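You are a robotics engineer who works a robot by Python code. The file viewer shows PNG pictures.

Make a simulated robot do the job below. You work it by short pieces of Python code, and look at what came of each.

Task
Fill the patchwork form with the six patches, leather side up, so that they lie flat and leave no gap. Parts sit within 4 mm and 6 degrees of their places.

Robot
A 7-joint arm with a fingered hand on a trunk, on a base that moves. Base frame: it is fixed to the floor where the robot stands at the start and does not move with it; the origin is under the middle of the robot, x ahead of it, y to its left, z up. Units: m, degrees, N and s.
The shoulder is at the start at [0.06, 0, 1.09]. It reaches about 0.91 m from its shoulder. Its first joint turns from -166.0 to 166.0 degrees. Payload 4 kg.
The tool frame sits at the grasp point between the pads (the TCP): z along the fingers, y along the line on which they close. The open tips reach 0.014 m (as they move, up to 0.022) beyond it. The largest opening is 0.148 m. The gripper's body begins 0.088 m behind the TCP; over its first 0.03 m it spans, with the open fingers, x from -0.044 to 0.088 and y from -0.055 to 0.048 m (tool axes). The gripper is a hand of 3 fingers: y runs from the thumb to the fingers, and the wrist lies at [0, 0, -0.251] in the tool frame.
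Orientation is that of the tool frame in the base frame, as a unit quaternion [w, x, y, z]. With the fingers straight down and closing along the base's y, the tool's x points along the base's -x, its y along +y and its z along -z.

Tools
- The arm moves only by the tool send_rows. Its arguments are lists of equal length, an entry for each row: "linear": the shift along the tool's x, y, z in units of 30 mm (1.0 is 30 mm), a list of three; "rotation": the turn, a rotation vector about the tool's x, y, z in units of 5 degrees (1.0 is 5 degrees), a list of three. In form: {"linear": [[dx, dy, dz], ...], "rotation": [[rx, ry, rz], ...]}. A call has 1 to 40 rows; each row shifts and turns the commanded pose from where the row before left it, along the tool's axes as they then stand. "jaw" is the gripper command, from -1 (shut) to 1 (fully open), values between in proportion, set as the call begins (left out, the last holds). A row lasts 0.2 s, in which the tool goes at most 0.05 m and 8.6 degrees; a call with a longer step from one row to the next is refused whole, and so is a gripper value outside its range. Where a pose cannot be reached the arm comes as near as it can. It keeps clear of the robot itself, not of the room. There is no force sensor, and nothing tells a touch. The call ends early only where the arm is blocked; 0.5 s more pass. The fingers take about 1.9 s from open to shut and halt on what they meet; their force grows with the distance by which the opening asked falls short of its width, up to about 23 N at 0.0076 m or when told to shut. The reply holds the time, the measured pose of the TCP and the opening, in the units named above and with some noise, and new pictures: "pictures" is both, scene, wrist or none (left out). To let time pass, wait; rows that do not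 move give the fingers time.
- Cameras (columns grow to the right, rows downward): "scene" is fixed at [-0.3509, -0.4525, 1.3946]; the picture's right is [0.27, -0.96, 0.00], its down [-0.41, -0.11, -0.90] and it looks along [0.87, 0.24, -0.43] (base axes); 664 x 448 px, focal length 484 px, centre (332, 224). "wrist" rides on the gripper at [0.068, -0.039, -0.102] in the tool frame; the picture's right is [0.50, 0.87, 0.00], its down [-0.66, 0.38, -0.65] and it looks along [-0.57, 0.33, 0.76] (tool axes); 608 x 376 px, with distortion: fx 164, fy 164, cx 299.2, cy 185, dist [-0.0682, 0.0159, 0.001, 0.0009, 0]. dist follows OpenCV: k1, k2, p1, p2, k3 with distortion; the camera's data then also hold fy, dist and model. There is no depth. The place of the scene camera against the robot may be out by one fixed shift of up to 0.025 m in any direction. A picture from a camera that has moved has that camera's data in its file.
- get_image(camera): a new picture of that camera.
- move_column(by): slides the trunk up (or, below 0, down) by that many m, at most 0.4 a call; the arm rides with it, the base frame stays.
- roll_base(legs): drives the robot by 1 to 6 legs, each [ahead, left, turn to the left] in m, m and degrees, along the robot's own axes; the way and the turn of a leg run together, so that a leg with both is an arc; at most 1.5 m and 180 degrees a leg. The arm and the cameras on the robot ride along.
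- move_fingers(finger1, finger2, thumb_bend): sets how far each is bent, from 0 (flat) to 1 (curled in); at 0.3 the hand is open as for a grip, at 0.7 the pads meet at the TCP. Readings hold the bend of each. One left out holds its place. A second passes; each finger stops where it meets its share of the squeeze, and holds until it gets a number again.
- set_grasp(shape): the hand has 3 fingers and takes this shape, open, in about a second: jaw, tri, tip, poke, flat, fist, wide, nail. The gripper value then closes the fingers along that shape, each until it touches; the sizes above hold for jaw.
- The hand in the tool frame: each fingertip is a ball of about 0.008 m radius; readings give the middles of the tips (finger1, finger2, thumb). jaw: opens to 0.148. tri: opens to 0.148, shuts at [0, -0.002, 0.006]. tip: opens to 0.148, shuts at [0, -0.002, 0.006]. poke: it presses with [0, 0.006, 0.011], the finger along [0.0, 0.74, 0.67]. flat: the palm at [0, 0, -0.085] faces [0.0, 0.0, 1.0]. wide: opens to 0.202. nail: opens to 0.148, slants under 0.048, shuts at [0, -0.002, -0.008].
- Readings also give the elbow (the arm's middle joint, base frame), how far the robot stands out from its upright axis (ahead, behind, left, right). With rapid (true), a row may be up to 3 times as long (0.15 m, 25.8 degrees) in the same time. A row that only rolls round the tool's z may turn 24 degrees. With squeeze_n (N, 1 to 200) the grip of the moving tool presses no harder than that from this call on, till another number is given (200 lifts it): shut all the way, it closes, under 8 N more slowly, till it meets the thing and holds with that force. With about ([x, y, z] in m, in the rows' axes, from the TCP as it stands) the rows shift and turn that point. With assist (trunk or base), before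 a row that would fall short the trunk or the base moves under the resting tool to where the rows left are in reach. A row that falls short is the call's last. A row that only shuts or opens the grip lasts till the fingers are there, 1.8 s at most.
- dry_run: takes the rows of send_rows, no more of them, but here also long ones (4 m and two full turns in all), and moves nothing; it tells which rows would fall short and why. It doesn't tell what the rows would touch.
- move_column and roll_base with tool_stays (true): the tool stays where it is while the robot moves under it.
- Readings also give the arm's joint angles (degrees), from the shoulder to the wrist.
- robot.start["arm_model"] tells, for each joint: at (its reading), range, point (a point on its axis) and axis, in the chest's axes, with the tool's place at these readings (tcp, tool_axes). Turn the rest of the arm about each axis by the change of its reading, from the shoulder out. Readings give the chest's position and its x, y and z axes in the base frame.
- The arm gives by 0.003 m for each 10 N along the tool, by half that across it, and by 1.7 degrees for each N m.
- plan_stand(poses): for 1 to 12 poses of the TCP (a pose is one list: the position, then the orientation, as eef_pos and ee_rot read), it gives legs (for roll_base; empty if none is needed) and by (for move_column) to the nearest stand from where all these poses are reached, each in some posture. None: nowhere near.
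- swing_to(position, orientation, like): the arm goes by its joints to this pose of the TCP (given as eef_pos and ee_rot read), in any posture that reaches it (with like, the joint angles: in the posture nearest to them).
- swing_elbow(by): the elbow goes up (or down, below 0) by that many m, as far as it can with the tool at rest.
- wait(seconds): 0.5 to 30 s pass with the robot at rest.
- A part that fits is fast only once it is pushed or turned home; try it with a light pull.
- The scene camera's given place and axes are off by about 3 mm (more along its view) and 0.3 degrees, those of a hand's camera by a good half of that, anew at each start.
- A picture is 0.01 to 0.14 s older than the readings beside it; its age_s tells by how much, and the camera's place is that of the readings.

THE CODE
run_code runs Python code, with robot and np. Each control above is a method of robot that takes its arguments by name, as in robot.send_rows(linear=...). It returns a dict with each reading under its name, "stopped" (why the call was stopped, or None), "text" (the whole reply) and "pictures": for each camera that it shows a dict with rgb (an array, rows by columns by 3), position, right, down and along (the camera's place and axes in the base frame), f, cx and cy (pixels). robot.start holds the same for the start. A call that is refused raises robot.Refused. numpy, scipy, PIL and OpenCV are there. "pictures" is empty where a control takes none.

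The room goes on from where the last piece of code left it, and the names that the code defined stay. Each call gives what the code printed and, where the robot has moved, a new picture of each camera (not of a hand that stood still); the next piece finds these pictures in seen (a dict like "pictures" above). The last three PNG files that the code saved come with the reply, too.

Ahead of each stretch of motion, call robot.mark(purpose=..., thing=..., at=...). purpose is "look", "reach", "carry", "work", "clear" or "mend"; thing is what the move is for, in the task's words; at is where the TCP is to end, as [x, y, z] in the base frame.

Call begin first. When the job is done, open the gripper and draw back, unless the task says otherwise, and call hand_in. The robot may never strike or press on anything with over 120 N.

Request:
begin()

```text
The code runs in /workdir/runs/start0.
t: 0.0
eef_pos: [0.1516, -0.2833, 1.133]
ee_rot: [0.0, 0.001, 1.0, 0.0]
finger_gap: 0.1482
shape: jaw
bend: [0.3, 0.3, 0.3]
fingertips: [[0.0713, 0.0408, 0.0056], [-0.0717, 0.0415, 0.006], [0.0, -0.082, 0.0053]]
joint angles: [0.5, -22.7, -54.7, 114.7, -18.7, 79.4, -139.4]
elbow: [-0.0484, -0.0308, 1.4083]
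trunk travel left (down, up): [-0.525, 0.065]
robot x, y, heading: [0.0017, 0.0018, -0.2]
stands out: [0.261, 0.285, 0.318, 0.373]
chest position: [-0.0004, -0.0002, 1.0903]
chest axes: [[1.0, 0.0, 0.0001], [0.0, 1.0, 0.0], [-0.0001, 0.0, 1.0]]
at 0 s; pictures: scene, wrist
```

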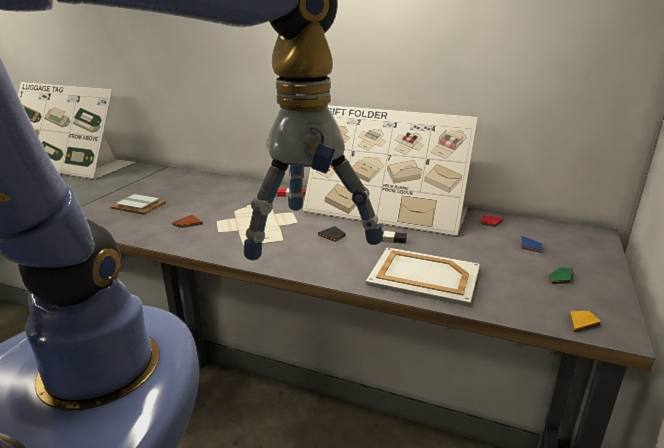

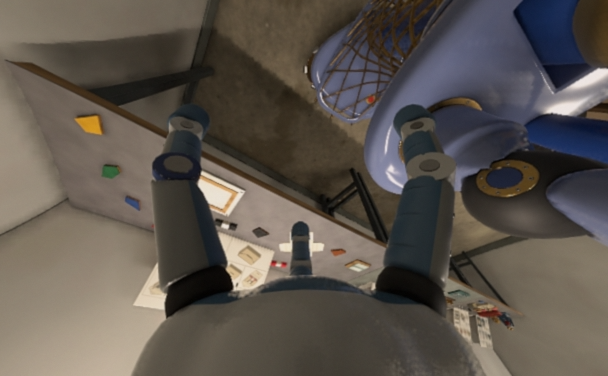

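```python
from PIL import Image
import cv2, json
s=robot.start
for k,v in s.items():
    if k not in('pictures',): print(k, v)
for c,p in s['pictures'].items():
    print(c,{k:(v if k!='rgb' else v.shape) for k,v in p.items()})
def big(rgb,box,sc,name):
    x0,y0,x1,y1=box
    im=Image.fromarray(np.asarray(rgb).astype(np.uint8)).crop(box).resize((int((x1-x0)*sc),int((y1-y0)*sc)),Image.LANCZOS)
    im.save(name)
sc=s['pictures']['scene']['rgb']
big(sc,(340,180,664,380),4,'a.png')
big(sc,(90,90,490,280),3.5,'b.png')
```

```text
stopped None
text t: 0.0
eef_pos: [0.1516, -0.2833, 1.133]
ee_rot: [0.0, 0.001, 1.0, 0.0]
finger_gap: 0.1482
shape: jaw
bend: [0.3, 0.3, 0.3]
fingertips: [[0.0713, 0.0408, 0.0056], [-0.0717, 0.0415, 0.006], [0.0, -0.082, 0.0053]]
joint angles: [0.5, -22.7, -54.7, 114.7, -18.7, 79.4, -139.4]
elbow: [-0.0484, -0.0308, 1.4083]
trunk travel left (down, up): [-0.525, 0.065]
robot x, y, heading: [0.0017, 0.0018, -0.2]
stands out: [0.261, 0.285, 0.318, 0.373]
chest position: [-0.0004, -0.0002, 1.0903]
chest axes: [[1.0, 0.0, 0.0001], [0.0, 1.0, 0.0], [-0.0001, 0.0, 1.0]]
t 0.0
eef_pos [0.1516, -0.2833, 1.133]
ee_rot [0.0, 0.001, 1.0, 0.0]
finger_gap 0.1482
shape jaw
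bend [0.3, 0.3, 0.3]
fingertips [[0.0713, 0.0408, 0.0056], [-0.0717, 0.0415, 0.006], [0.0, -0.082, 0.0053]]
joint angles [0.5, -22.7, -54.7, 114.7, -18.7, 79.4, -139.4]
elbow [-0.0484, -0.0308, 1.4083]
trunk travel left (down, up) [-0.525, 0.065]
robot x, y, heading [0.0017, 0.0018, -0.2]
stands out [0.261, 0.285, 0.318, 0.373]
chest position [-0.0004, -0.0002, 1.0903]
chest axes [[1.0, 0.0, 0.0001], [0.0, 1.0, 0.0], [-0.0001, 0.0, 1.0]]
arm_model {'at': [0.48, -22.71, -54.65, 114.74, -18.68, 79.44, -139.37], 'range': [[-164.0, 164.0], [-84.0, 118.0], [-147.0, 147.0], [2.0, 147.0], [-164.0, 164.0], [-115.0, 115.0], [-172.0, 172.0]], 'point': [[0.0601, 0.0, -0.1617], [0.0601, 0.0, 0.0002], [0.0211, 0.0003, 0.0933], [-0.0506, -0.0289, 0.3189], [0.0109, -0.1185, 0.3339], [0.1517, -0.2826, 0.2936], [0.1516, -0.2826, 0.2236]], 'axis': [[-0.0001, 0.0, -1.0], [0.0083, 1.0, 0.0], [-0.386, 0.0032, 0.9225], [0.7572, 0.5723, 0.3148], [0.6401, -0.7461, -0.1833], [0.759, 0.6511, 0.0], [-0.0001, 0.0001, -1.0]], 'slides': [False, False, False, False, False, False, False], 'tcp': [0.1516, -0.2826, 0.0429], 'tool_axes': [[-1.0, 0.0, 0.0001], [0.0, 1.0, 0.0001], [-0.0001, 0.0001, -1.0]]}
scene {'position': array([-0.3509, -0.4525,  1.3946]), 'right': array([ 0.2668, -0.9638,  0.    ]), 'down': array([-0.4123, -0.1141, -0.9039]), 'along': array([ 0.8711,  0.2411, -0.4278]), 'f': 483.9, 'cx': 332.0, 'cy': 224.0, 'age_s': 0.094, 'rgb': (448, 664, 3)}
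wrist {'position': array([ 0.0839, -0.3237,  1.2357]), 'right': array([-4.996e-01,  8.663e-01,  2.000e-04]), 'down': array([0.6556, 0.3779, 0.6537]), 'along': array([ 0.5662,  0.3268, -0.7568]), 'f': 164.0, 'cx': 299.2, 'cy': 185.0, 'fy': 164.0, 'dist': array([-0.0682,  0.0159,  0.001 ,  0.0009,  0.    ]), 'model': 'radial', 'age_s': 0.105, 'rgb': (376, 608, 3)}
at 0 s; pictures: a.png, b.png
```

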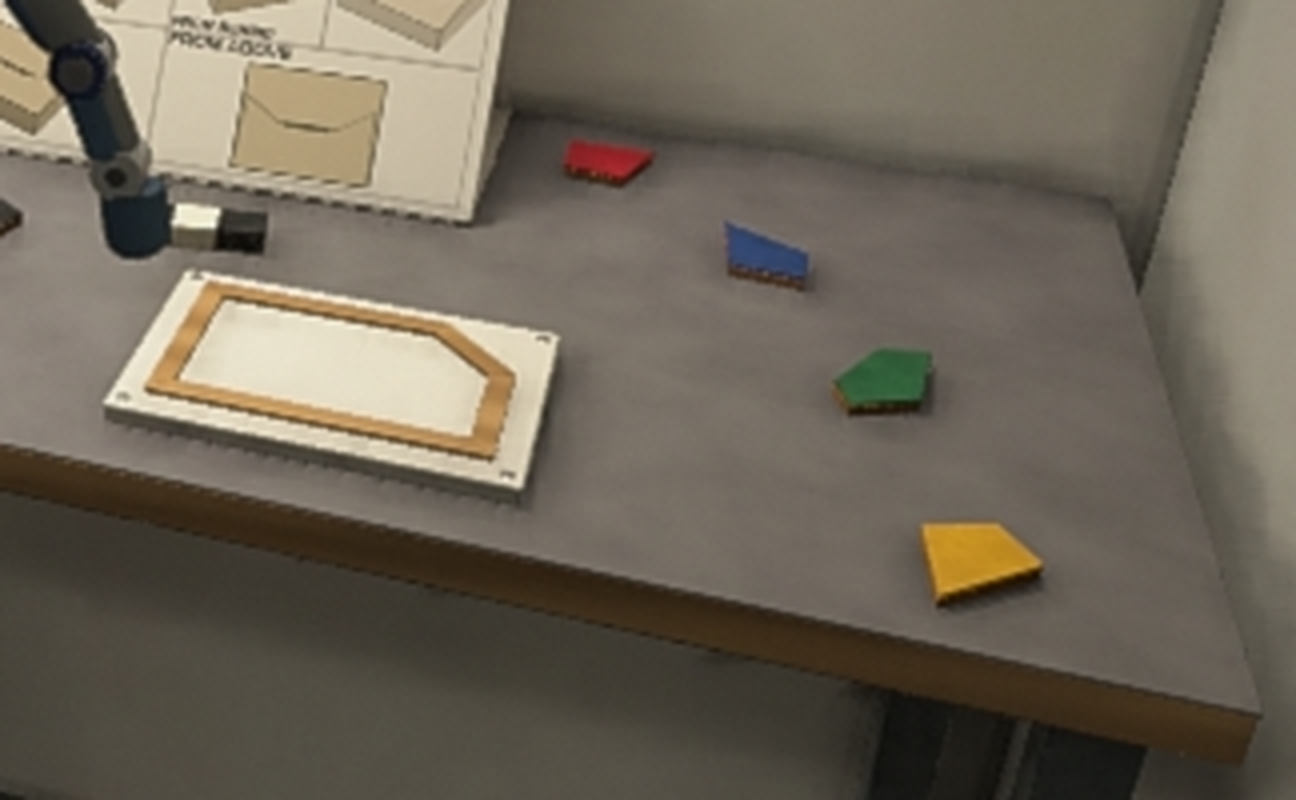

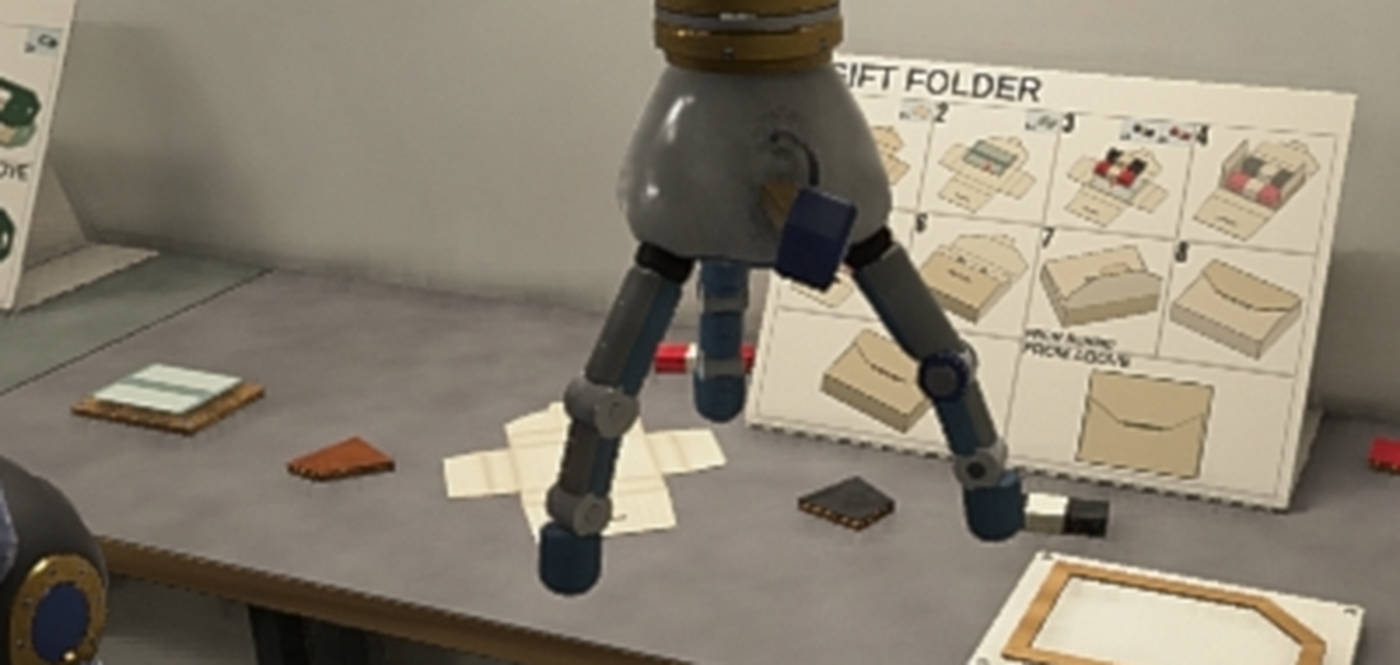

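```python
def avg(cam,n=8):
    ims=[]
    for i in range(n):
        r=robot.get_image(camera=cam)
        p=r['pictures'][cam]
        ims.append(np.asarray(p['rgb']).astype(np.float32))
    q=dict(p); q['rgb']=np.mean(ims,0); q['std']=np.std(ims,0).mean()
    return q
S0=avg('scene'); W0=avg('wrist')
print(S0['std'],W0['std'], {k:v for k,v in S0.items() if k!='rgb'},{k:v for k,v in W0.items() if k!='rgb'})
def ray(p,uv):
    uv=np.asarray(uv,float).reshape(-1,2)
    K=np.array([[p['f'],0,p['cx']],[0,p.get('fy',p['f']),p['cy']],[0,0,1.]])
    if 'dist' in p:
        n=cv2.undistortPointsIter(uv.reshape(-1,1,2),K,np.asarray(p['dist'],float),None,None,(3,100,1e-9)).reshape(-1,2)
    else:
        n=(uv-[p['cx'],p['cy']])/p['f']
    return n[:,:1]*p['right']+n[:,1:]*p['down']+np.asarray(p['along'])
def onz(p,uv,z):
    d=ray(p,uv); t=(z-p['position'][2])/d[:,2]
    return p['position']+d*t[:,None]
def proj(p,X):
    X=np.asarray(X,float).reshape(-1,3)-p['position']
    x=X@p['right']/(X@p['along']); y=X@p['down']/(X@p['along'])
    if 'dist' in p:
        k1,k2,p1,p2,k3=p['dist']; r2=x*x+y*y; g=1+k1*r2+k2*r2*r2+k3*r2**3
        x,y=x*g+2*p1*x*y+p2*(r2+2*x*x), y*g+p1*(r2+2*y*y)+2*p2*x*y
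    return np.c_[x*p['f']+p['cx'],y*p.get('fy',p['f'])+p['cy']]
def tri(obs):
    A=np.zeros((3,3));b=np.zeros(3)
    for p,uv in obs:
        d=ray(p,uv)[0]; d/=np.linalg.norm(d); M=np.eye(3)-np.outer(d,d); A+=M;b+=M@p['position']
    X=np.linalg.solve(A,b)
    return X,[ (proj(p,X)[0]-uv).round(1) for p,uv in obs]
big(W0['rgb'],(0,50,300,330),4,'a.png')
big(W0['rgb'],(200,180,420,330),5,'b.png')
```

```text
0.69055283 4.6616917 {'position': array([-0.3509, -0.4525,  1.3946]), 'right': array([ 0.2668, -0.9638,  0.    ]), 'down': array([-0.4123, -0.1141, -0.9039]), 'along': array([ 0.8711,  0.2411, -0.4278]), 'f': 483.9, 'cx': 332.0, 'cy': 224.0, 'age_s': 0.094, 'std': np.float32(0.69055283)} {'position': array([ 0.0839, -0.3237,  1.2357]), 'right': array([-4.996e-01,  8.663e-01,  2.000e-04]), 'down': array([0.6556, 0.3779, 0.6537]), 'along': array([ 0.5662,  0.3268, -0.7568]), 'f': 164.0, 'cx': 299.2, 'cy': 185.0, 'fy': 164.0, 'dist': array([-0.0682,  0.0159,  0.001 ,  0.0009,  0.    ]), 'model': 'radial', 'age_s': 0.105, 'std': np.float32(4.6616917)}
at 0 s; pictures: a.png, b.png
```

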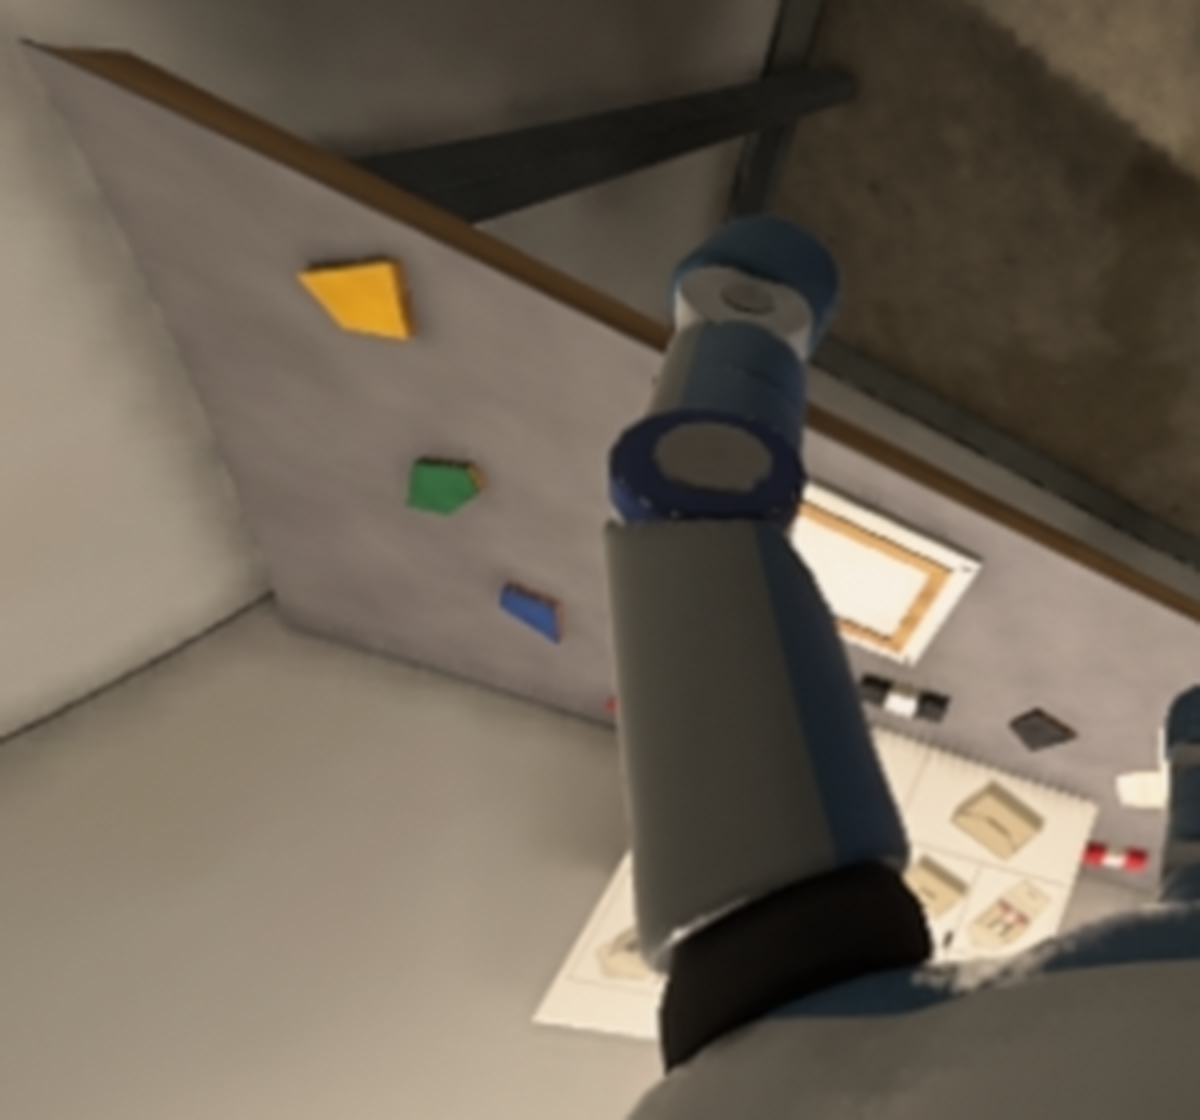

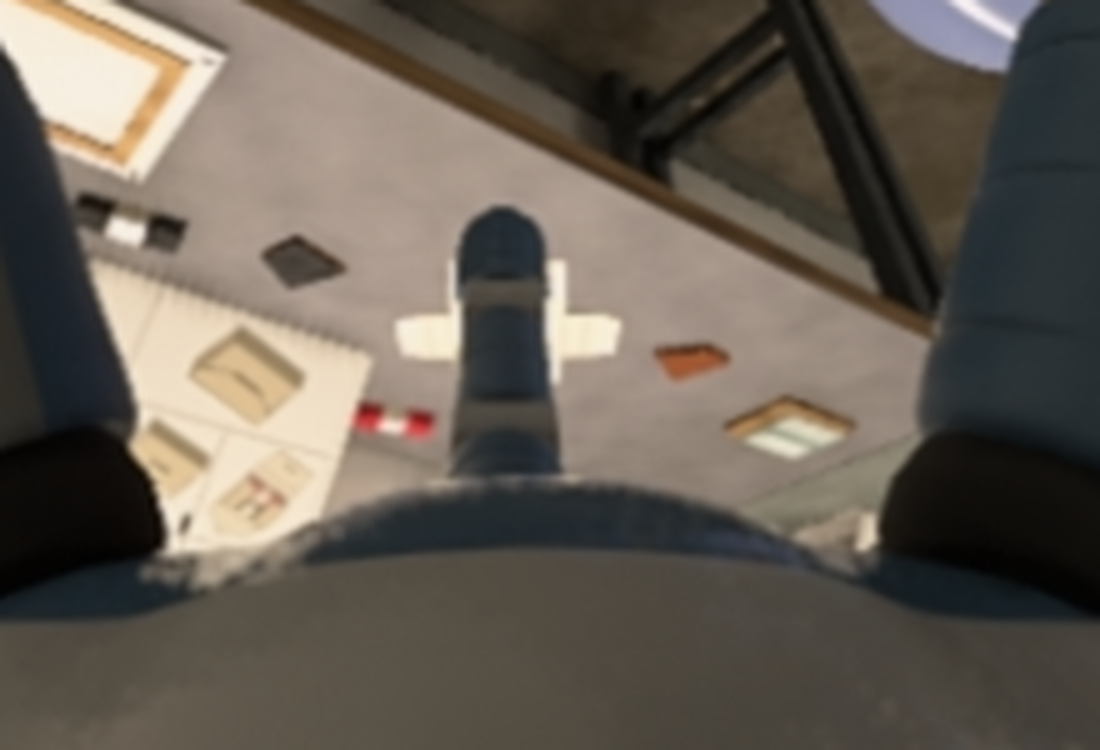

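```python
A=lambda x,y:(340+x/4,180+y/4)
B=lambda x,y:(90+x/3.5,90+y/3.5)
Wa=lambda x,y:(x/4,50+y/4)
Wb=lambda x,y:(200+x/5,180+y/5)
pairs={'yel':(A(977,553),Wa(365,297)),'grn':(A(888,376),Wa(440,487)),'blu':(A(765,253),Wa(532,613)),
'blk':(B(848,497),Wb(302,263)),'brn':(B(345,455),Wb(690,362)),'formNL':(A(106,405),Wb(228,54)),'formFL':(A(190,271),Wb(138,183)),'tabcorner':(A(1260,714),Wa(22,41))}
for k,(a,b) in pairs.items():
    print(k,tri([(S0,a),(W0,b)]))
```

```text
yel (array([ 0.44251393, -0.69255235,  0.87287426]), [array([-1.9,  2.8]), array([-3.3,  1.1])])
grn (array([ 0.59359208, -0.67742983,  0.87366841]), [array([-1.2,  2.3]), array([-1.9,  1.2])])
blu (array([ 0.72611886, -0.6304609 ,  0.87149595]), [array([-0.8,  2. ]), array([-1.3,  1.1])])
blk (array([ 0.57104994, -0.19686591,  0.92212674]), [array([-0.5,  0.1]), array([-0.3, -0. ])])
brn (array([0.61386236, 0.18662235, 0.88183201]), [array([0.5, 1.1]), array([0.3, 0.7])])
formNL (array([ 0.44179495, -0.30019466,  0.88931835]), [array([-1.3,  0.5]), array([-1. ,  0.1])])
formFL (array([ 0.59860089, -0.31616199,  0.88417843]), [array([-0.8,  0.6]), array([-0.6,  0.3])])
tabcorner (array([ 0.37300683, -0.78761226,  0.86373812]), [array([-1.5,  2.3]), array([-5.1, -0. ])])
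at 0 s; pictures: none, as the robot has not moved
```

```python
from scipy.spatial.transform import Rotation as Rot
def Rq(q): return Rot.from_quat([q[1],q[2],q[3],q[0]]).as_matrix()
def qR(R):
    q=Rot.from_matrix(R).as_quat(); return [q[3],q[0],q[1],q[2]]
R0=Rq(s['ee_rot']); P0=np.array(s['eef_pos'])
tips=P0+np.array(s['fingertips'])@R0.T
print(tips, proj(S0,tips))
def rect(p,z,xr,yr,res):
    # image: up = +x, left = +y
    xs=np.arange(xr[1],xr[0],-res)-res/2; ys=np.arange(yr[1],yr[0],-res)-res/2
    X,Y=np.meshgrid(xs,ys,indexing='ij')
    P=np.c_[X.ravel(),Y.ravel(),np.full(X.size,z)]
    uv=proj(p,P).reshape(X.shape+(2,)).astype(np.float32)-0.5
    bad=((P-p['position'])@p['along']).reshape(X.shape)<0.02
    uv[bad]=-10
    return cv2.remap(np.asarray(p['rgb'],np.float32),uv[...,0],uv[...,1],cv2.INTER_CUBIC).clip(0,255).astype(np.uint8)
Image.fromarray(rect(S0,0.872,(0.3,0.95),(-0.85,0.45),0.001)).save('a.png')
big(S0['rgb'],(220,140,420,280),6,'b.png')
```

```text
[[ 0.08038174 -0.24235748  1.1274    ]
 [ 0.22338286 -0.24194348  1.127     ]
 [ 0.151436   -0.36529984  1.1277    ]] [[253.71383241 259.55646679]
 [295.85071635 210.24457621]
 [374.22358277 244.43456723]]
at 0 s; pictures: a.png, b.png
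```

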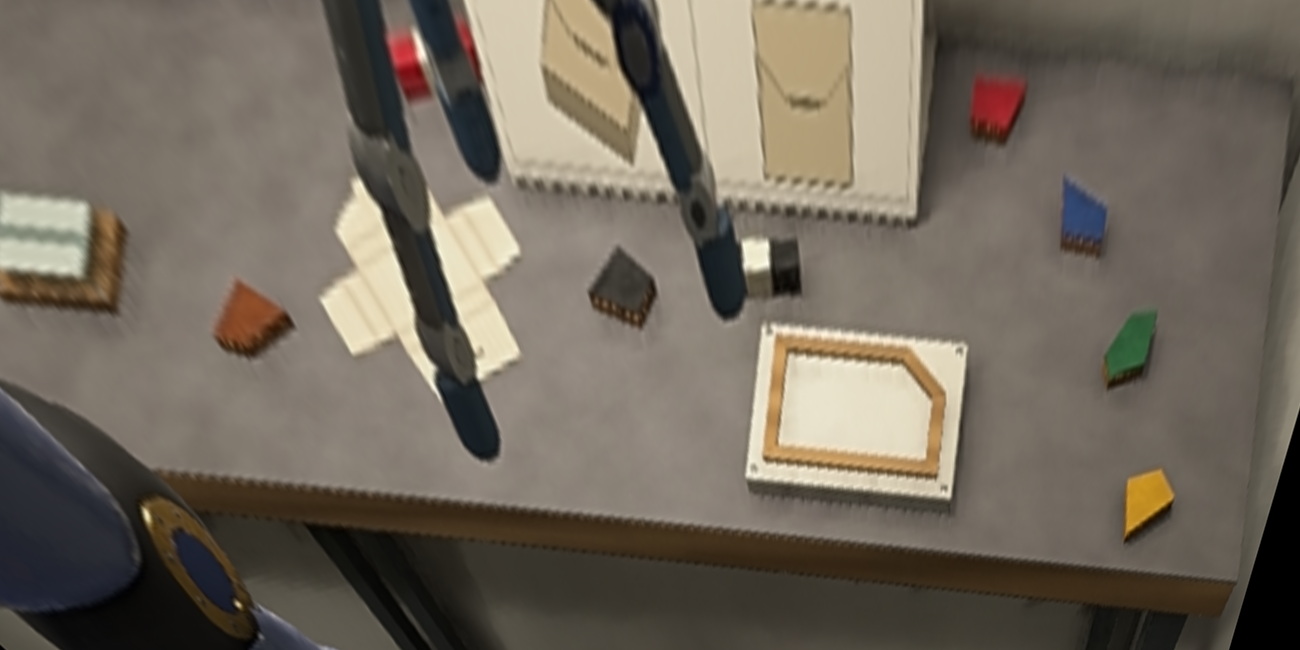

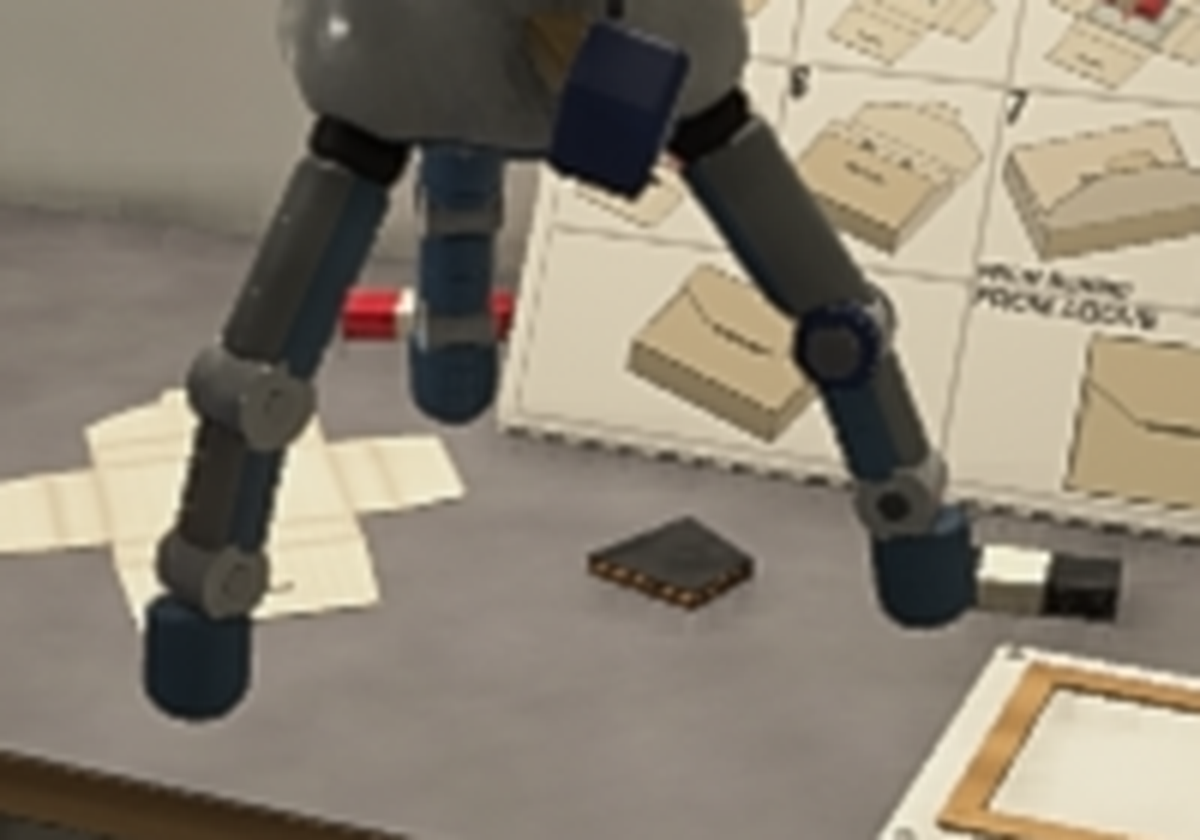

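```python
from scipy.optimize import least_squares
tp=np.array([[252.8,251.3],[295.5,203.7],[374.0,236.3]])
def shifted(p,d):
    q=dict(p); q['position']=np.asarray(p['position'])+d; return q
def f(d):
    q=shifted(S0,d); r=list((proj(q,tips)-tp).ravel())
    for k,(a,b) in pairs.items():
        if k=='blk': continue
        X,e=tri([(q,a),(W0,b)]); r+=list(np.ravel(e)*0.5)
    return np.r_[r,d*30]
o=least_squares(f,np.zeros(3),diff_step=None,x_scale=0.01,jac=lambda d:np.array([(f(d+0.004*e)-f(d-0.004*e))/0.008 for e in np.eye(3)]).T)
print(o.x,f(o.x).round(1)); dS=o.x
S0c=shifted(S0,dS)
for k,(a,b) in pairs.items(): print(k,tri([(S0c,a),(W0,b)]))
cent={'yel':(584,320),'grn':(561,275),'blu':(532,243),'red':(492,220),'blk':(331,233),'brn':(187,220)}
def crop(rgb,c,hw,hh,sc,interp=cv2.INTER_CUBIC):
    x,y=c
    return cv2.resize(np.asarray(rgb,np.float32)[y-hh:y+hh,x-hw:x+hw],None,fx=sc,fy=sc,interpolation=interp).clip(0,255).astype(np.uint8)
t=[crop(S0['rgb'],c,20,16,12) for c in cent.values()]
Image.fromarray(np.vstack([np.hstack(t[:3]),np.hstack(t[3:])])).save('a.png')
Image.fromarray(crop(S0['rgb'],(423,277),62,36,11)).save('b.png')
```

```text
[-0.00090108 -0.00061035 -0.00998694] [ 0.1 -0.  -0.1 -0.4  0.2  0.2 -0.3  0.4 -0.5  0.2 -0.1  0.2 -0.2  0.1
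 -0.   0.1 -0.   0.  -0.2 -0.3 -0.  -0.2 -0.3  0.1 -0.2  0.   0.1 -0.
  0.1 -0.  -0.   0.1 -0.2  0.  -0.  -0.  -0.3]
yel (array([ 0.44561772, -0.69565068,  0.8646674 ]), [array([-0.6,  0.9]), array([-1. ,  0.4])])
grn (array([ 0.59834749, -0.68044547,  0.86526553]), [array([-0.2,  0.4]), array([-0.3,  0.2])])
blu (array([ 0.73283991, -0.63326872,  0.86265457]), [array([-0. ,  0.2]), array([-0.1,  0.1])])
blk (array([ 0.64872089, -0.1761266 ,  0.87198178]), [array([-0.3,  0. ]), array([-0.2, -0. ])])
brn (array([0.62259516, 0.19383654, 0.87129152]), [array([-0.3, -0.6]), array([-0.1, -0.4])])
formNL (array([ 0.46814155, -0.2969996 ,  0.8627647 ]), [array([-0.6,  0.2]), array([-0.4,  0. ])])
formFL (array([ 0.6365208 , -0.3134508 ,  0.85567811]), [array([ 0.2, -0.1]), array([ 0.2, -0.1])])
tabcorner (array([ 0.37389918, -0.78999929,  0.85702882]), [array([-0.1,  0.2]), array([-0.3,  0. ])])
at 0 s; pictures: a.png, b.png
```

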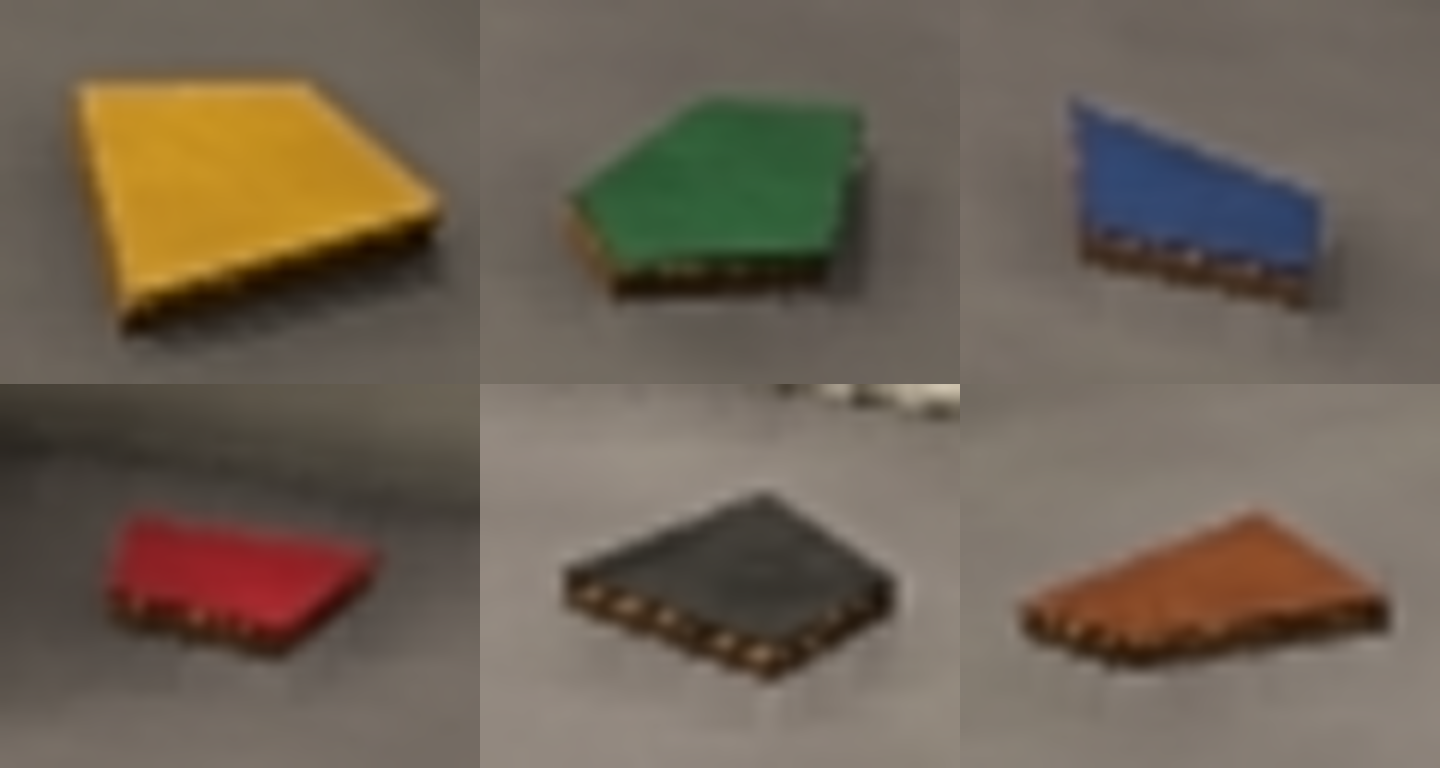

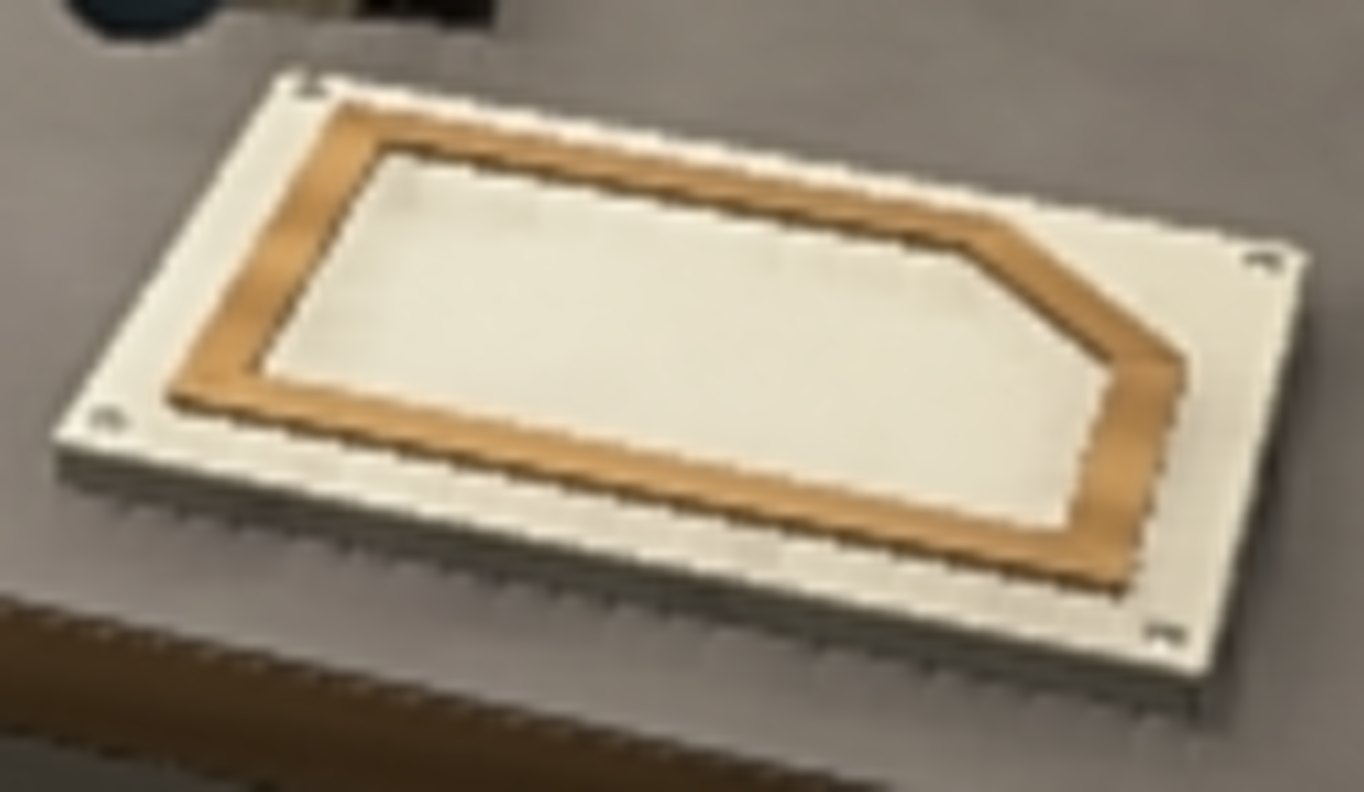

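```python
ZT=0.857
px={'yel':[(78,85),(310,82),(441,200),(124,298)],
'grn':[(568,197),(703,95),(866,108),(833,250),(615,260)],
'blu':[(1068,95),(1326,198),(1310,272),(1082,228)],
'red':[(128,512),(384,550),(283,622),(105,590)],
'blk':[(563,572),(765,490),(895,578),(772,642)],
'brn':[(1020,605),(1258,508),(1388,594),(1135,630)]}
poly0={}
def desc(P):
    P=np.asarray(P)[:,:2];n=len(P);out=[]
    for i in range(n):
        a=P[i-1]-P[i];b=P[(i+1)%n]-P[i]
        out.append('v%d %.1f° |%.1f|'%(i,np.degrees(np.arccos(a@b/np.linalg.norm(a)/np.linalg.norm(b))),np.linalg.norm(b)*1000))
    return '  '.join(out)+'  A=%.0f'%(area(P)*1e6)
def area(P):
    P=np.asarray(P);return 0.5*np.sum(P[:,0]*np.roll(P[:,1],-1)-P[:,1]*np.roll(P[:,0],-1))
for i,(k,c) in enumerate(cent.items()):
    u=np.array(px[k],float)-[480*(i%3),384*(i//3)]
    u=u/12+[c[0]-20,c[1]-16]
    P=onz(S0c,u,ZT+0.008)[::-1,:2]; poly0[k]=P
    print(k,P.mean(0).round(4),desc(P))
u=np.array([(383,143),(966,240),(1114,352),(1066,530),(243,372)])/11+[423-62,277-36]
F0=onz(S0c,u,ZT+0.013)[::-1,:2]; print(F0.round(4),desc(F0))
print(sum(area(P) for P in poly0.values())*1e6)
im=np.full((700,1400,3),255,np.uint8)
col={'yel':(230,170,20),'grn':(40,130,60),'blu':(50,70,170),'red':(200,30,40),'blk':(60,60,60),'brn':(160,80,40)}
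def dr(P,o,c,sc=4000):
    q=np.c_[o[0]-P[:,1]*sc,o[1]-P[:,0]*sc].astype(np.int32)
    cv2.polylines(im,[q],True,c,2,cv2.LINE_AA)
    for j,v in enumerate(q): cv2.putText(im,str(j),tuple(int(a) for a in v),0,0.6,c,2)
dr(F0-F0.mean(0),(380,300),(0,0,0))
for i,(k,P) in enumerate(poly0.items()): dr(P-P.mean(0),(850+(i%2)*330,130+(i//2)*220),col[k],4000)
Image.fromarray(im).save('a.png')
```

```text
yel [ 0.45   -0.6967] v0 50.3° |61.6|  v1 102.2° |29.9|  v2 98.6° |35.5|  v3 108.9° |54.3|  A=1812
grn [ 0.5998 -0.6788] v0 84.5° |38.1|  v1 124.4° |53.9|  v2 69.9° |27.1|  v3 128.1° |50.9|  v4 133.1° |20.2|  A=2034
blu [ 0.7283 -0.6334] v0 98.7° |40.6|  v1 90.5° |33.4|  v2 116.1° |55.9|  v3 54.6° |59.2|  A=2029
red [ 0.8418 -0.5448] v0 93.8° |36.5|  v1 106.4° |48.8|  v2 69.8° |53.3|  v3 90.0° |43.4|  A=2011
blk [ 0.661  -0.1763] v0 94.9° |37.7|  v1 106.3° |48.6|  v2 79.2° |56.1|  v3 79.6° |52.2|  A=2316
brn [0.6271 0.2009] v0 136.0° |51.7|  v1 68.7° |59.2|  v2 78.0° |62.1|  v3 77.3° |30.3|  A=2342
[[ 0.4909 -0.3277]
 [ 0.4769 -0.4766]
 [ 0.5412 -0.4828]
 [ 0.5764 -0.4539]
 [ 0.5849 -0.3394]] v0 88.3° |149.5|  v1 90.1° |64.6|  v2 135.1° |45.6|  v3 133.6° |114.8|  v4 92.8° |94.8|  A=13718
12543.022254724097
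at 0 s; pictures: a.png
```

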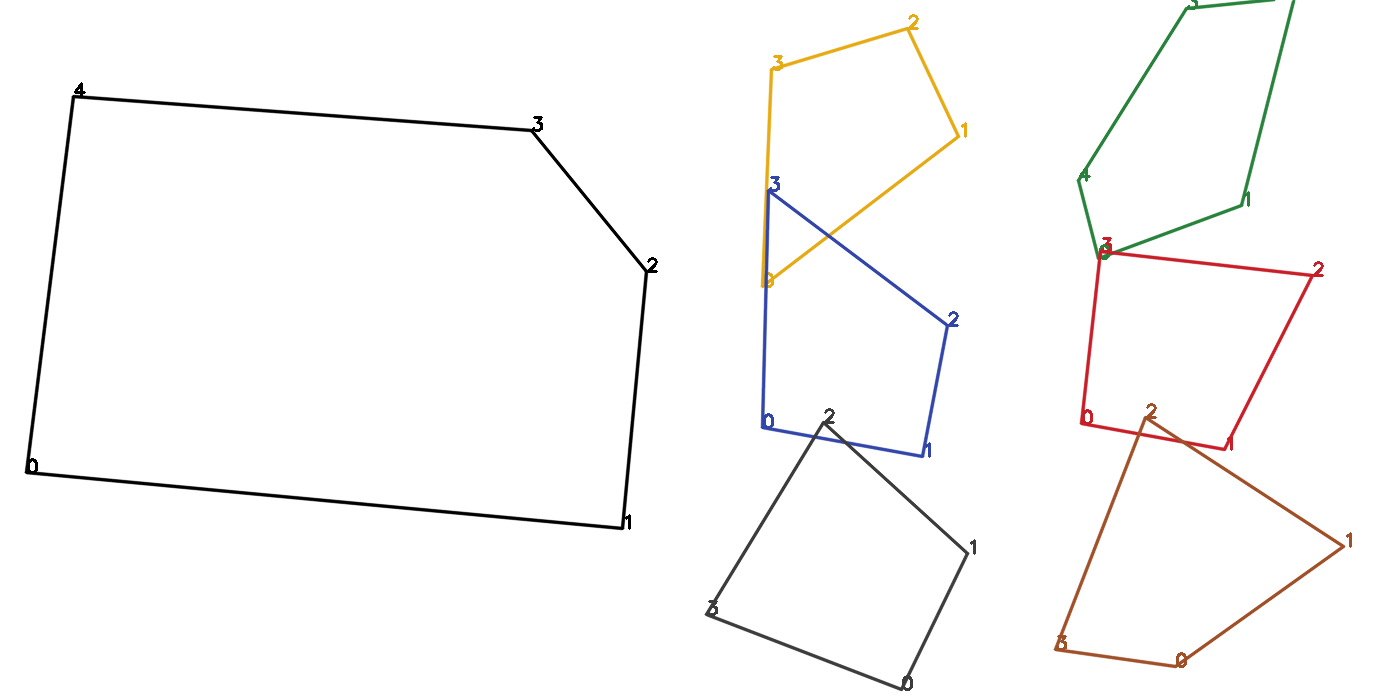

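```python
import time
FM=np.array([[0,0],[150,0],[150,64],[118,96],[0,96]],float)  # form coords mm: u along -y, v along +x  (ccw)
def rot2(a): c,s_=np.cos(a),np.sin(a); return np.array([[c,-s_],[s_,c]])
def cen(P):
    P=np.asarray(P);Q=np.roll(P,-1,0);w=P[:,0]*Q[:,1]-P[:,1]*Q[:,0]
    return ((P+Q)*w[:,None]).sum(0)/(3*w.sum())
def normals(P):
    e=np.roll(P,-1,0)-P; n=np.c_[e[:,1],-e[:,0]]; return n/np.linalg.norm(n,axis=1)[:,None]
def sep(P,Q):
    n=normals(P); a=((Q@n.T).min(0)-(P*n).sum(1)).max()
    n=normals(Q); b=((P@n.T).min(0)-(Q*n).sum(1)).max()
    return max(a,b)
nF=normals(FM); dF=(FM*nF).sum(1)
names=list(poly0)
sh={k:(poly0[k]-cen(poly0[k]))*1000 for k in names}
def cands(P):
    out=[]
    n=normals(P)
    for i in range(len(P)):
        for j in range(5):
            a=np.arctan2(nF[j,1],nF[j,0])-np.arctan2(n[i,1],n[i,0]); Q=P@rot2(a).T
            e=FM[(j+1)%5]-FM[j];L=np.linalg.norm(e);e/=L
            for t in np.arange(-4,L,3):
                T=FM[j]+e*t-Q[i]-nF[j]*0.7
                if ((Q+T)@nF.T-dF).max()<3: out.append((a,T))
    return out
def mask(P,inset=0):
    gx,gy=np.meshgrid(np.arange(1,150,2.),np.arange(1,96,2.));G=np.c_[gx.ravel(),gy.ravel()]
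    n=normals(P); return ((G@n.T-(P*n).sum(1)).max(1)<-inset)
C=[];M=[];K=[];M2=[]
for ki,k in enumerate(names):
    for a,T in cands(sh[k]):
        Q=sh[k]@rot2(a).T+T; C.append((a,T));K.append(ki);M.append(mask(Q,1.0));M2.append(mask(Q,-3))
M=np.array(M,np.float32);K=np.array(K);M2=np.array(M2);print(M.shape)
OV=M@M.T; OK=(OV<=8)&(K[:,None]!=K[None,:])
sols=[];t0=time.time()
order=[1,5,4,3,2,0]
def dfs(ch,al):
    if len(ch)==6: sols.append((OV[np.ix_(ch,ch)].sum()-np.trace(OV[np.ix_(ch,ch)]),list(ch)));return
    if time.time()-t0>40: return
    used=set(K[ch]); cnt=[(np.sum(al&(K==k)),k) for k in range(6) if k not in used]
    c,k=min(cnt)
    if c==0:return
    for i in np.nonzero(al&(K==k))[0]: dfs(ch+[i],al&OK[i])
dfs([],np.ones(len(K),bool))
sols.sort(key=lambda x:x[0]);print(len(sols),time.time()-t0,[s_[0] for s_ in sols[:20]])
```

```text
(1980, 3600)
4835 40.002073526382446 [np.float32(0.0), np.float32(0.0), np.float32(0.0), np.float32(0.0), np.float32(0.0), np.float32(0.0), np.float32(2.0), np.float32(2.0), np.float32(2.0), np.float32(2.0), np.float32(2.0), np.float32(2.0), np.float32(2.0), np.float32(2.0), np.float32(2.0), np.float32(2.0), np.float32(2.0), np.float32(2.0), np.float32(2.0), np.float32(2.0)]
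at 0 s; pictures: none, as the robot has not moved
```

```python
import itertools
def place(P,x): return P@rot2(x[0]).T+x[1:]
def resid(x,shp,g=2.0,gw=1.0):
    Q=[place(shp[k],x[3*i:3*i+3]) for i,k in enumerate(names)]
    r=[]
    for q in Q: r+=list(np.maximum(0,(q@nF.T-dF)+gw).ravel())
    for i,j in itertools.combinations(range(6),2): r.append(max(0,g-sep(Q[i],Q[j]))*1.4)
    return np.array(r)
dist=[]
for sc_,ch in sols:
    ch=sorted(ch,key=lambda i:K[i]); x=np.concatenate([np.r_[C[i][0],C[i][1]] for i in ch])
    if not any(np.abs((x-y).reshape(6,3)[:,1:]).max()<14 and np.abs(np.sin((x-y)[::3]/2)).max()<0.15 for y in dist): dist.append(x)
print(len(dist))
res=[]
for x in dist[:30]:
    o=least_squares(resid,x,args=(sh,),max_nfev=40); res.append((o.cost,o.x))
res.sort(key=lambda a:a[0]);print([round(a[0],1) for a in res])
def drawsol(x,shp,sc=4):
    im=np.full((110*sc,165*sc,3),255,np.uint8)
    tf=lambda Q:np.c_[(Q[:,0]+7)*sc,(103-Q[:,1])*sc].astype(np.int32)
    cv2.polylines(im,[tf(FM)],True,(0,0,0),1,cv2.LINE_AA)
    for i,k in enumerate(names):
        Q=place(shp[k],x[3*i:3*i+3]); cv2.fillPoly(im,[tf(Q)],col[k],cv2.LINE_AA)
        for j,v in enumerate(tf(Q*0.8+0.2*cen(Q))): cv2.putText(im,str(j),(int(v[0])-5,int(v[1])+5),0,0.5,(255,255,255),1)
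    return im
t=[drawsol(r_[1],sh) for r_ in (res*4)[:4]]
Image.fromarray(np.vstack([np.hstack(t[:2]),np.hstack(t[2:])])).save('a.png')
```

```text
112
[np.float64(40.1), np.float64(47.5), np.float64(51.1), np.float64(52.5), np.float64(54.8), np.float64(55.3), np.float64(58.2), np.float64(60.4), np.float64(61.4), np.float64(62.2), np.float64(62.4), np.float64(63.2), np.float64(67.5), np.float64(68.4), np.float64(71.1), np.float64(71.7), np.float64(72.6), np.float64(77.5), np.float64(78.6), np.float64(78.9), np.float64(80.8), np.float64(83.3), np.float64(84.8), np.float64(90.3), np.float64(92.6), np.float64(93.6), np.float64(94.4), np.float64(96.1), np.float64(99.7), np.float64(108.5)]
at 0 s; pictures: a.png
```

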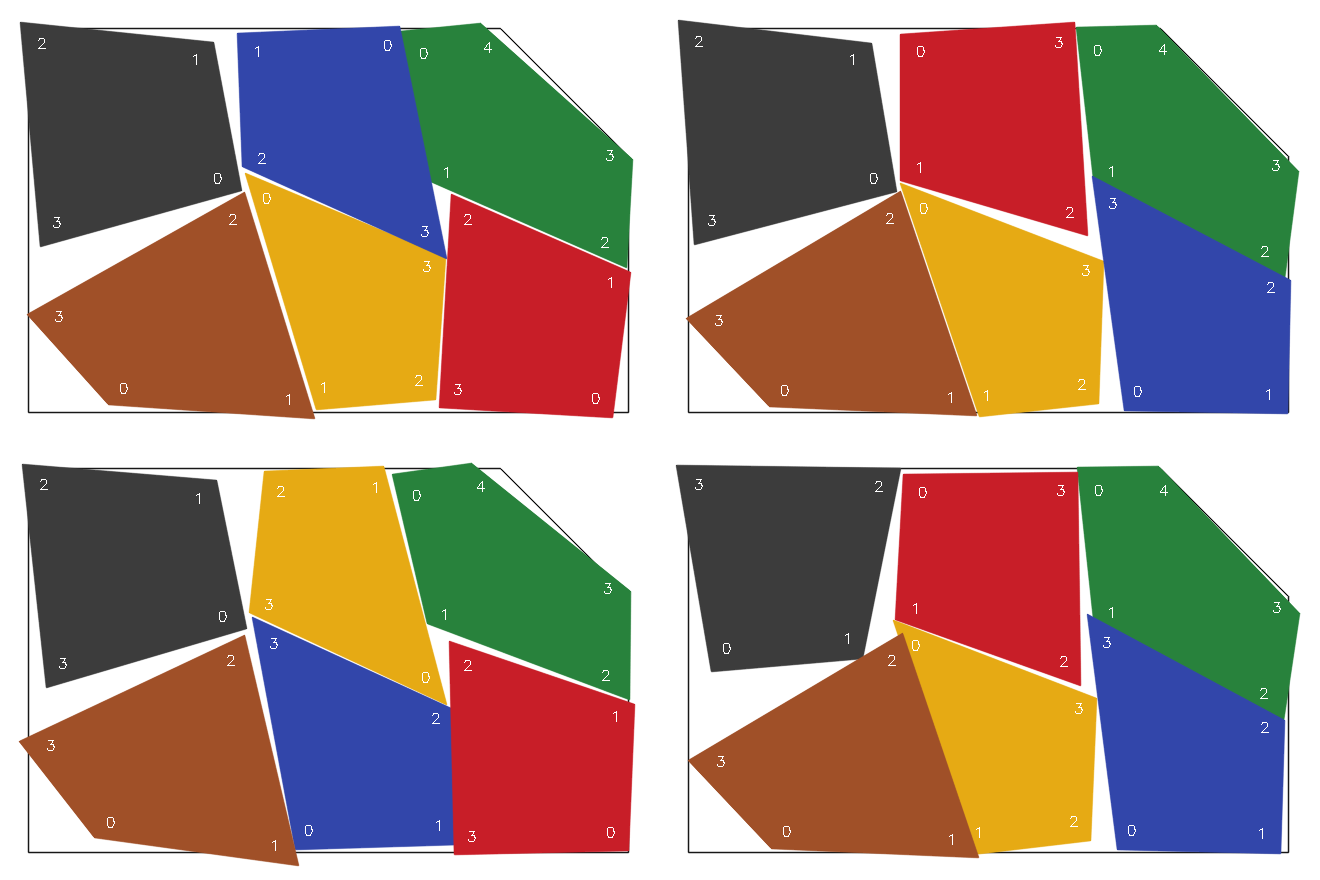

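```python
big(W0['rgb'],(150,0,608,260),3,'a.png')
big(S0['rgb'],(0,200,664,448),2,'b.png')
print('foot R',onz(W0,[(212,71)],0),'wall/floor',onz(W0,[(219,0),(199,95)],0))
print('foot L',onz(W0,[(325,205)],0))
print('table edge',onz(S0c,[(655,358),(617,230),(120,243),(400,305)],ZT))
def pose(p,yaw):
    # yaw: direction (deg, base frame) of the tool's y axis
    a=np.radians(yaw); y=np.array([np.cos(a),np.sin(a),0]); z=np.array([0,0,-1.]); x=np.cross(y,z)
    return np.asarray(p,float),np.c_[x,y,z]
def pl(p,yaw):
    p,R=pose(p,yaw); return [float(v) for v in list(p)+qR(R)]
pts={k:cen(poly0[k]) for k in names}; pts['form']=F0.mean(0)
for ks in (['red'],['yel','grn','blu','red','form','blk'],['form','brn','blk'],list(pts)):
    print(ks,robot.plan_stand(poses=[pl([*pts[k],0.872],90) for k in ks]))
```

```text
foot R [[ 4.50189904e-01 -7.58586344e-01 -2.22044605e-16]] wall/floor [[ 1.08398189e-01 -7.95460452e-01  0.00000000e+00]
 [ 6.39172230e-01 -8.08855647e-01 -2.22044605e-16]]
foot L [[1.11997526 0.60643531 0.        ]]
table edge [[ 0.37570545 -0.79065745  0.857     ]
 [ 0.87782056 -0.84726153  0.857     ]
 [ 0.48868856  0.29723251  0.857     ]
 [ 0.4131255  -0.37424415  0.857     ]]
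['red'] {'stopped': None, 'text': 'legs: [[0.375, -0.3, 0.0]]\nby: -0.2', 'legs': [[0.375, -0.3, 0.0]], 'by': -0.2, 'pictures': {}}
['yel', 'grn', 'blu', 'red', 'form', 'blk'] {'stopped': None, 'text': 'legs: [[0.375, -0.3, 0.0]]\nby: -0.2', 'legs': [[0.375, -0.3, 0.0]], 'by': -0.2, 'pictures': {}}
['form', 'brn', 'blk'] {'stopped': None, 'text': 'legs: [[0.15, 0.0, 0.0]]\nby: 0.0', 'legs': [[0.15, 0.0, 0.0]], 'by': 0.0, 'pictures': {}}
['yel', 'grn', 'blu', 'red', 'blk', 'brn', 'form'] {'stopped': None, 'text': 'legs: [[0.45, -0.225, 0.0]]\nby: -0.2', 'legs': [[0.45, -0.225, 0.0]], 'by': -0.2, 'pictures': {}}
at 0 s; pictures: scene, wrist, a.png, b.png
```

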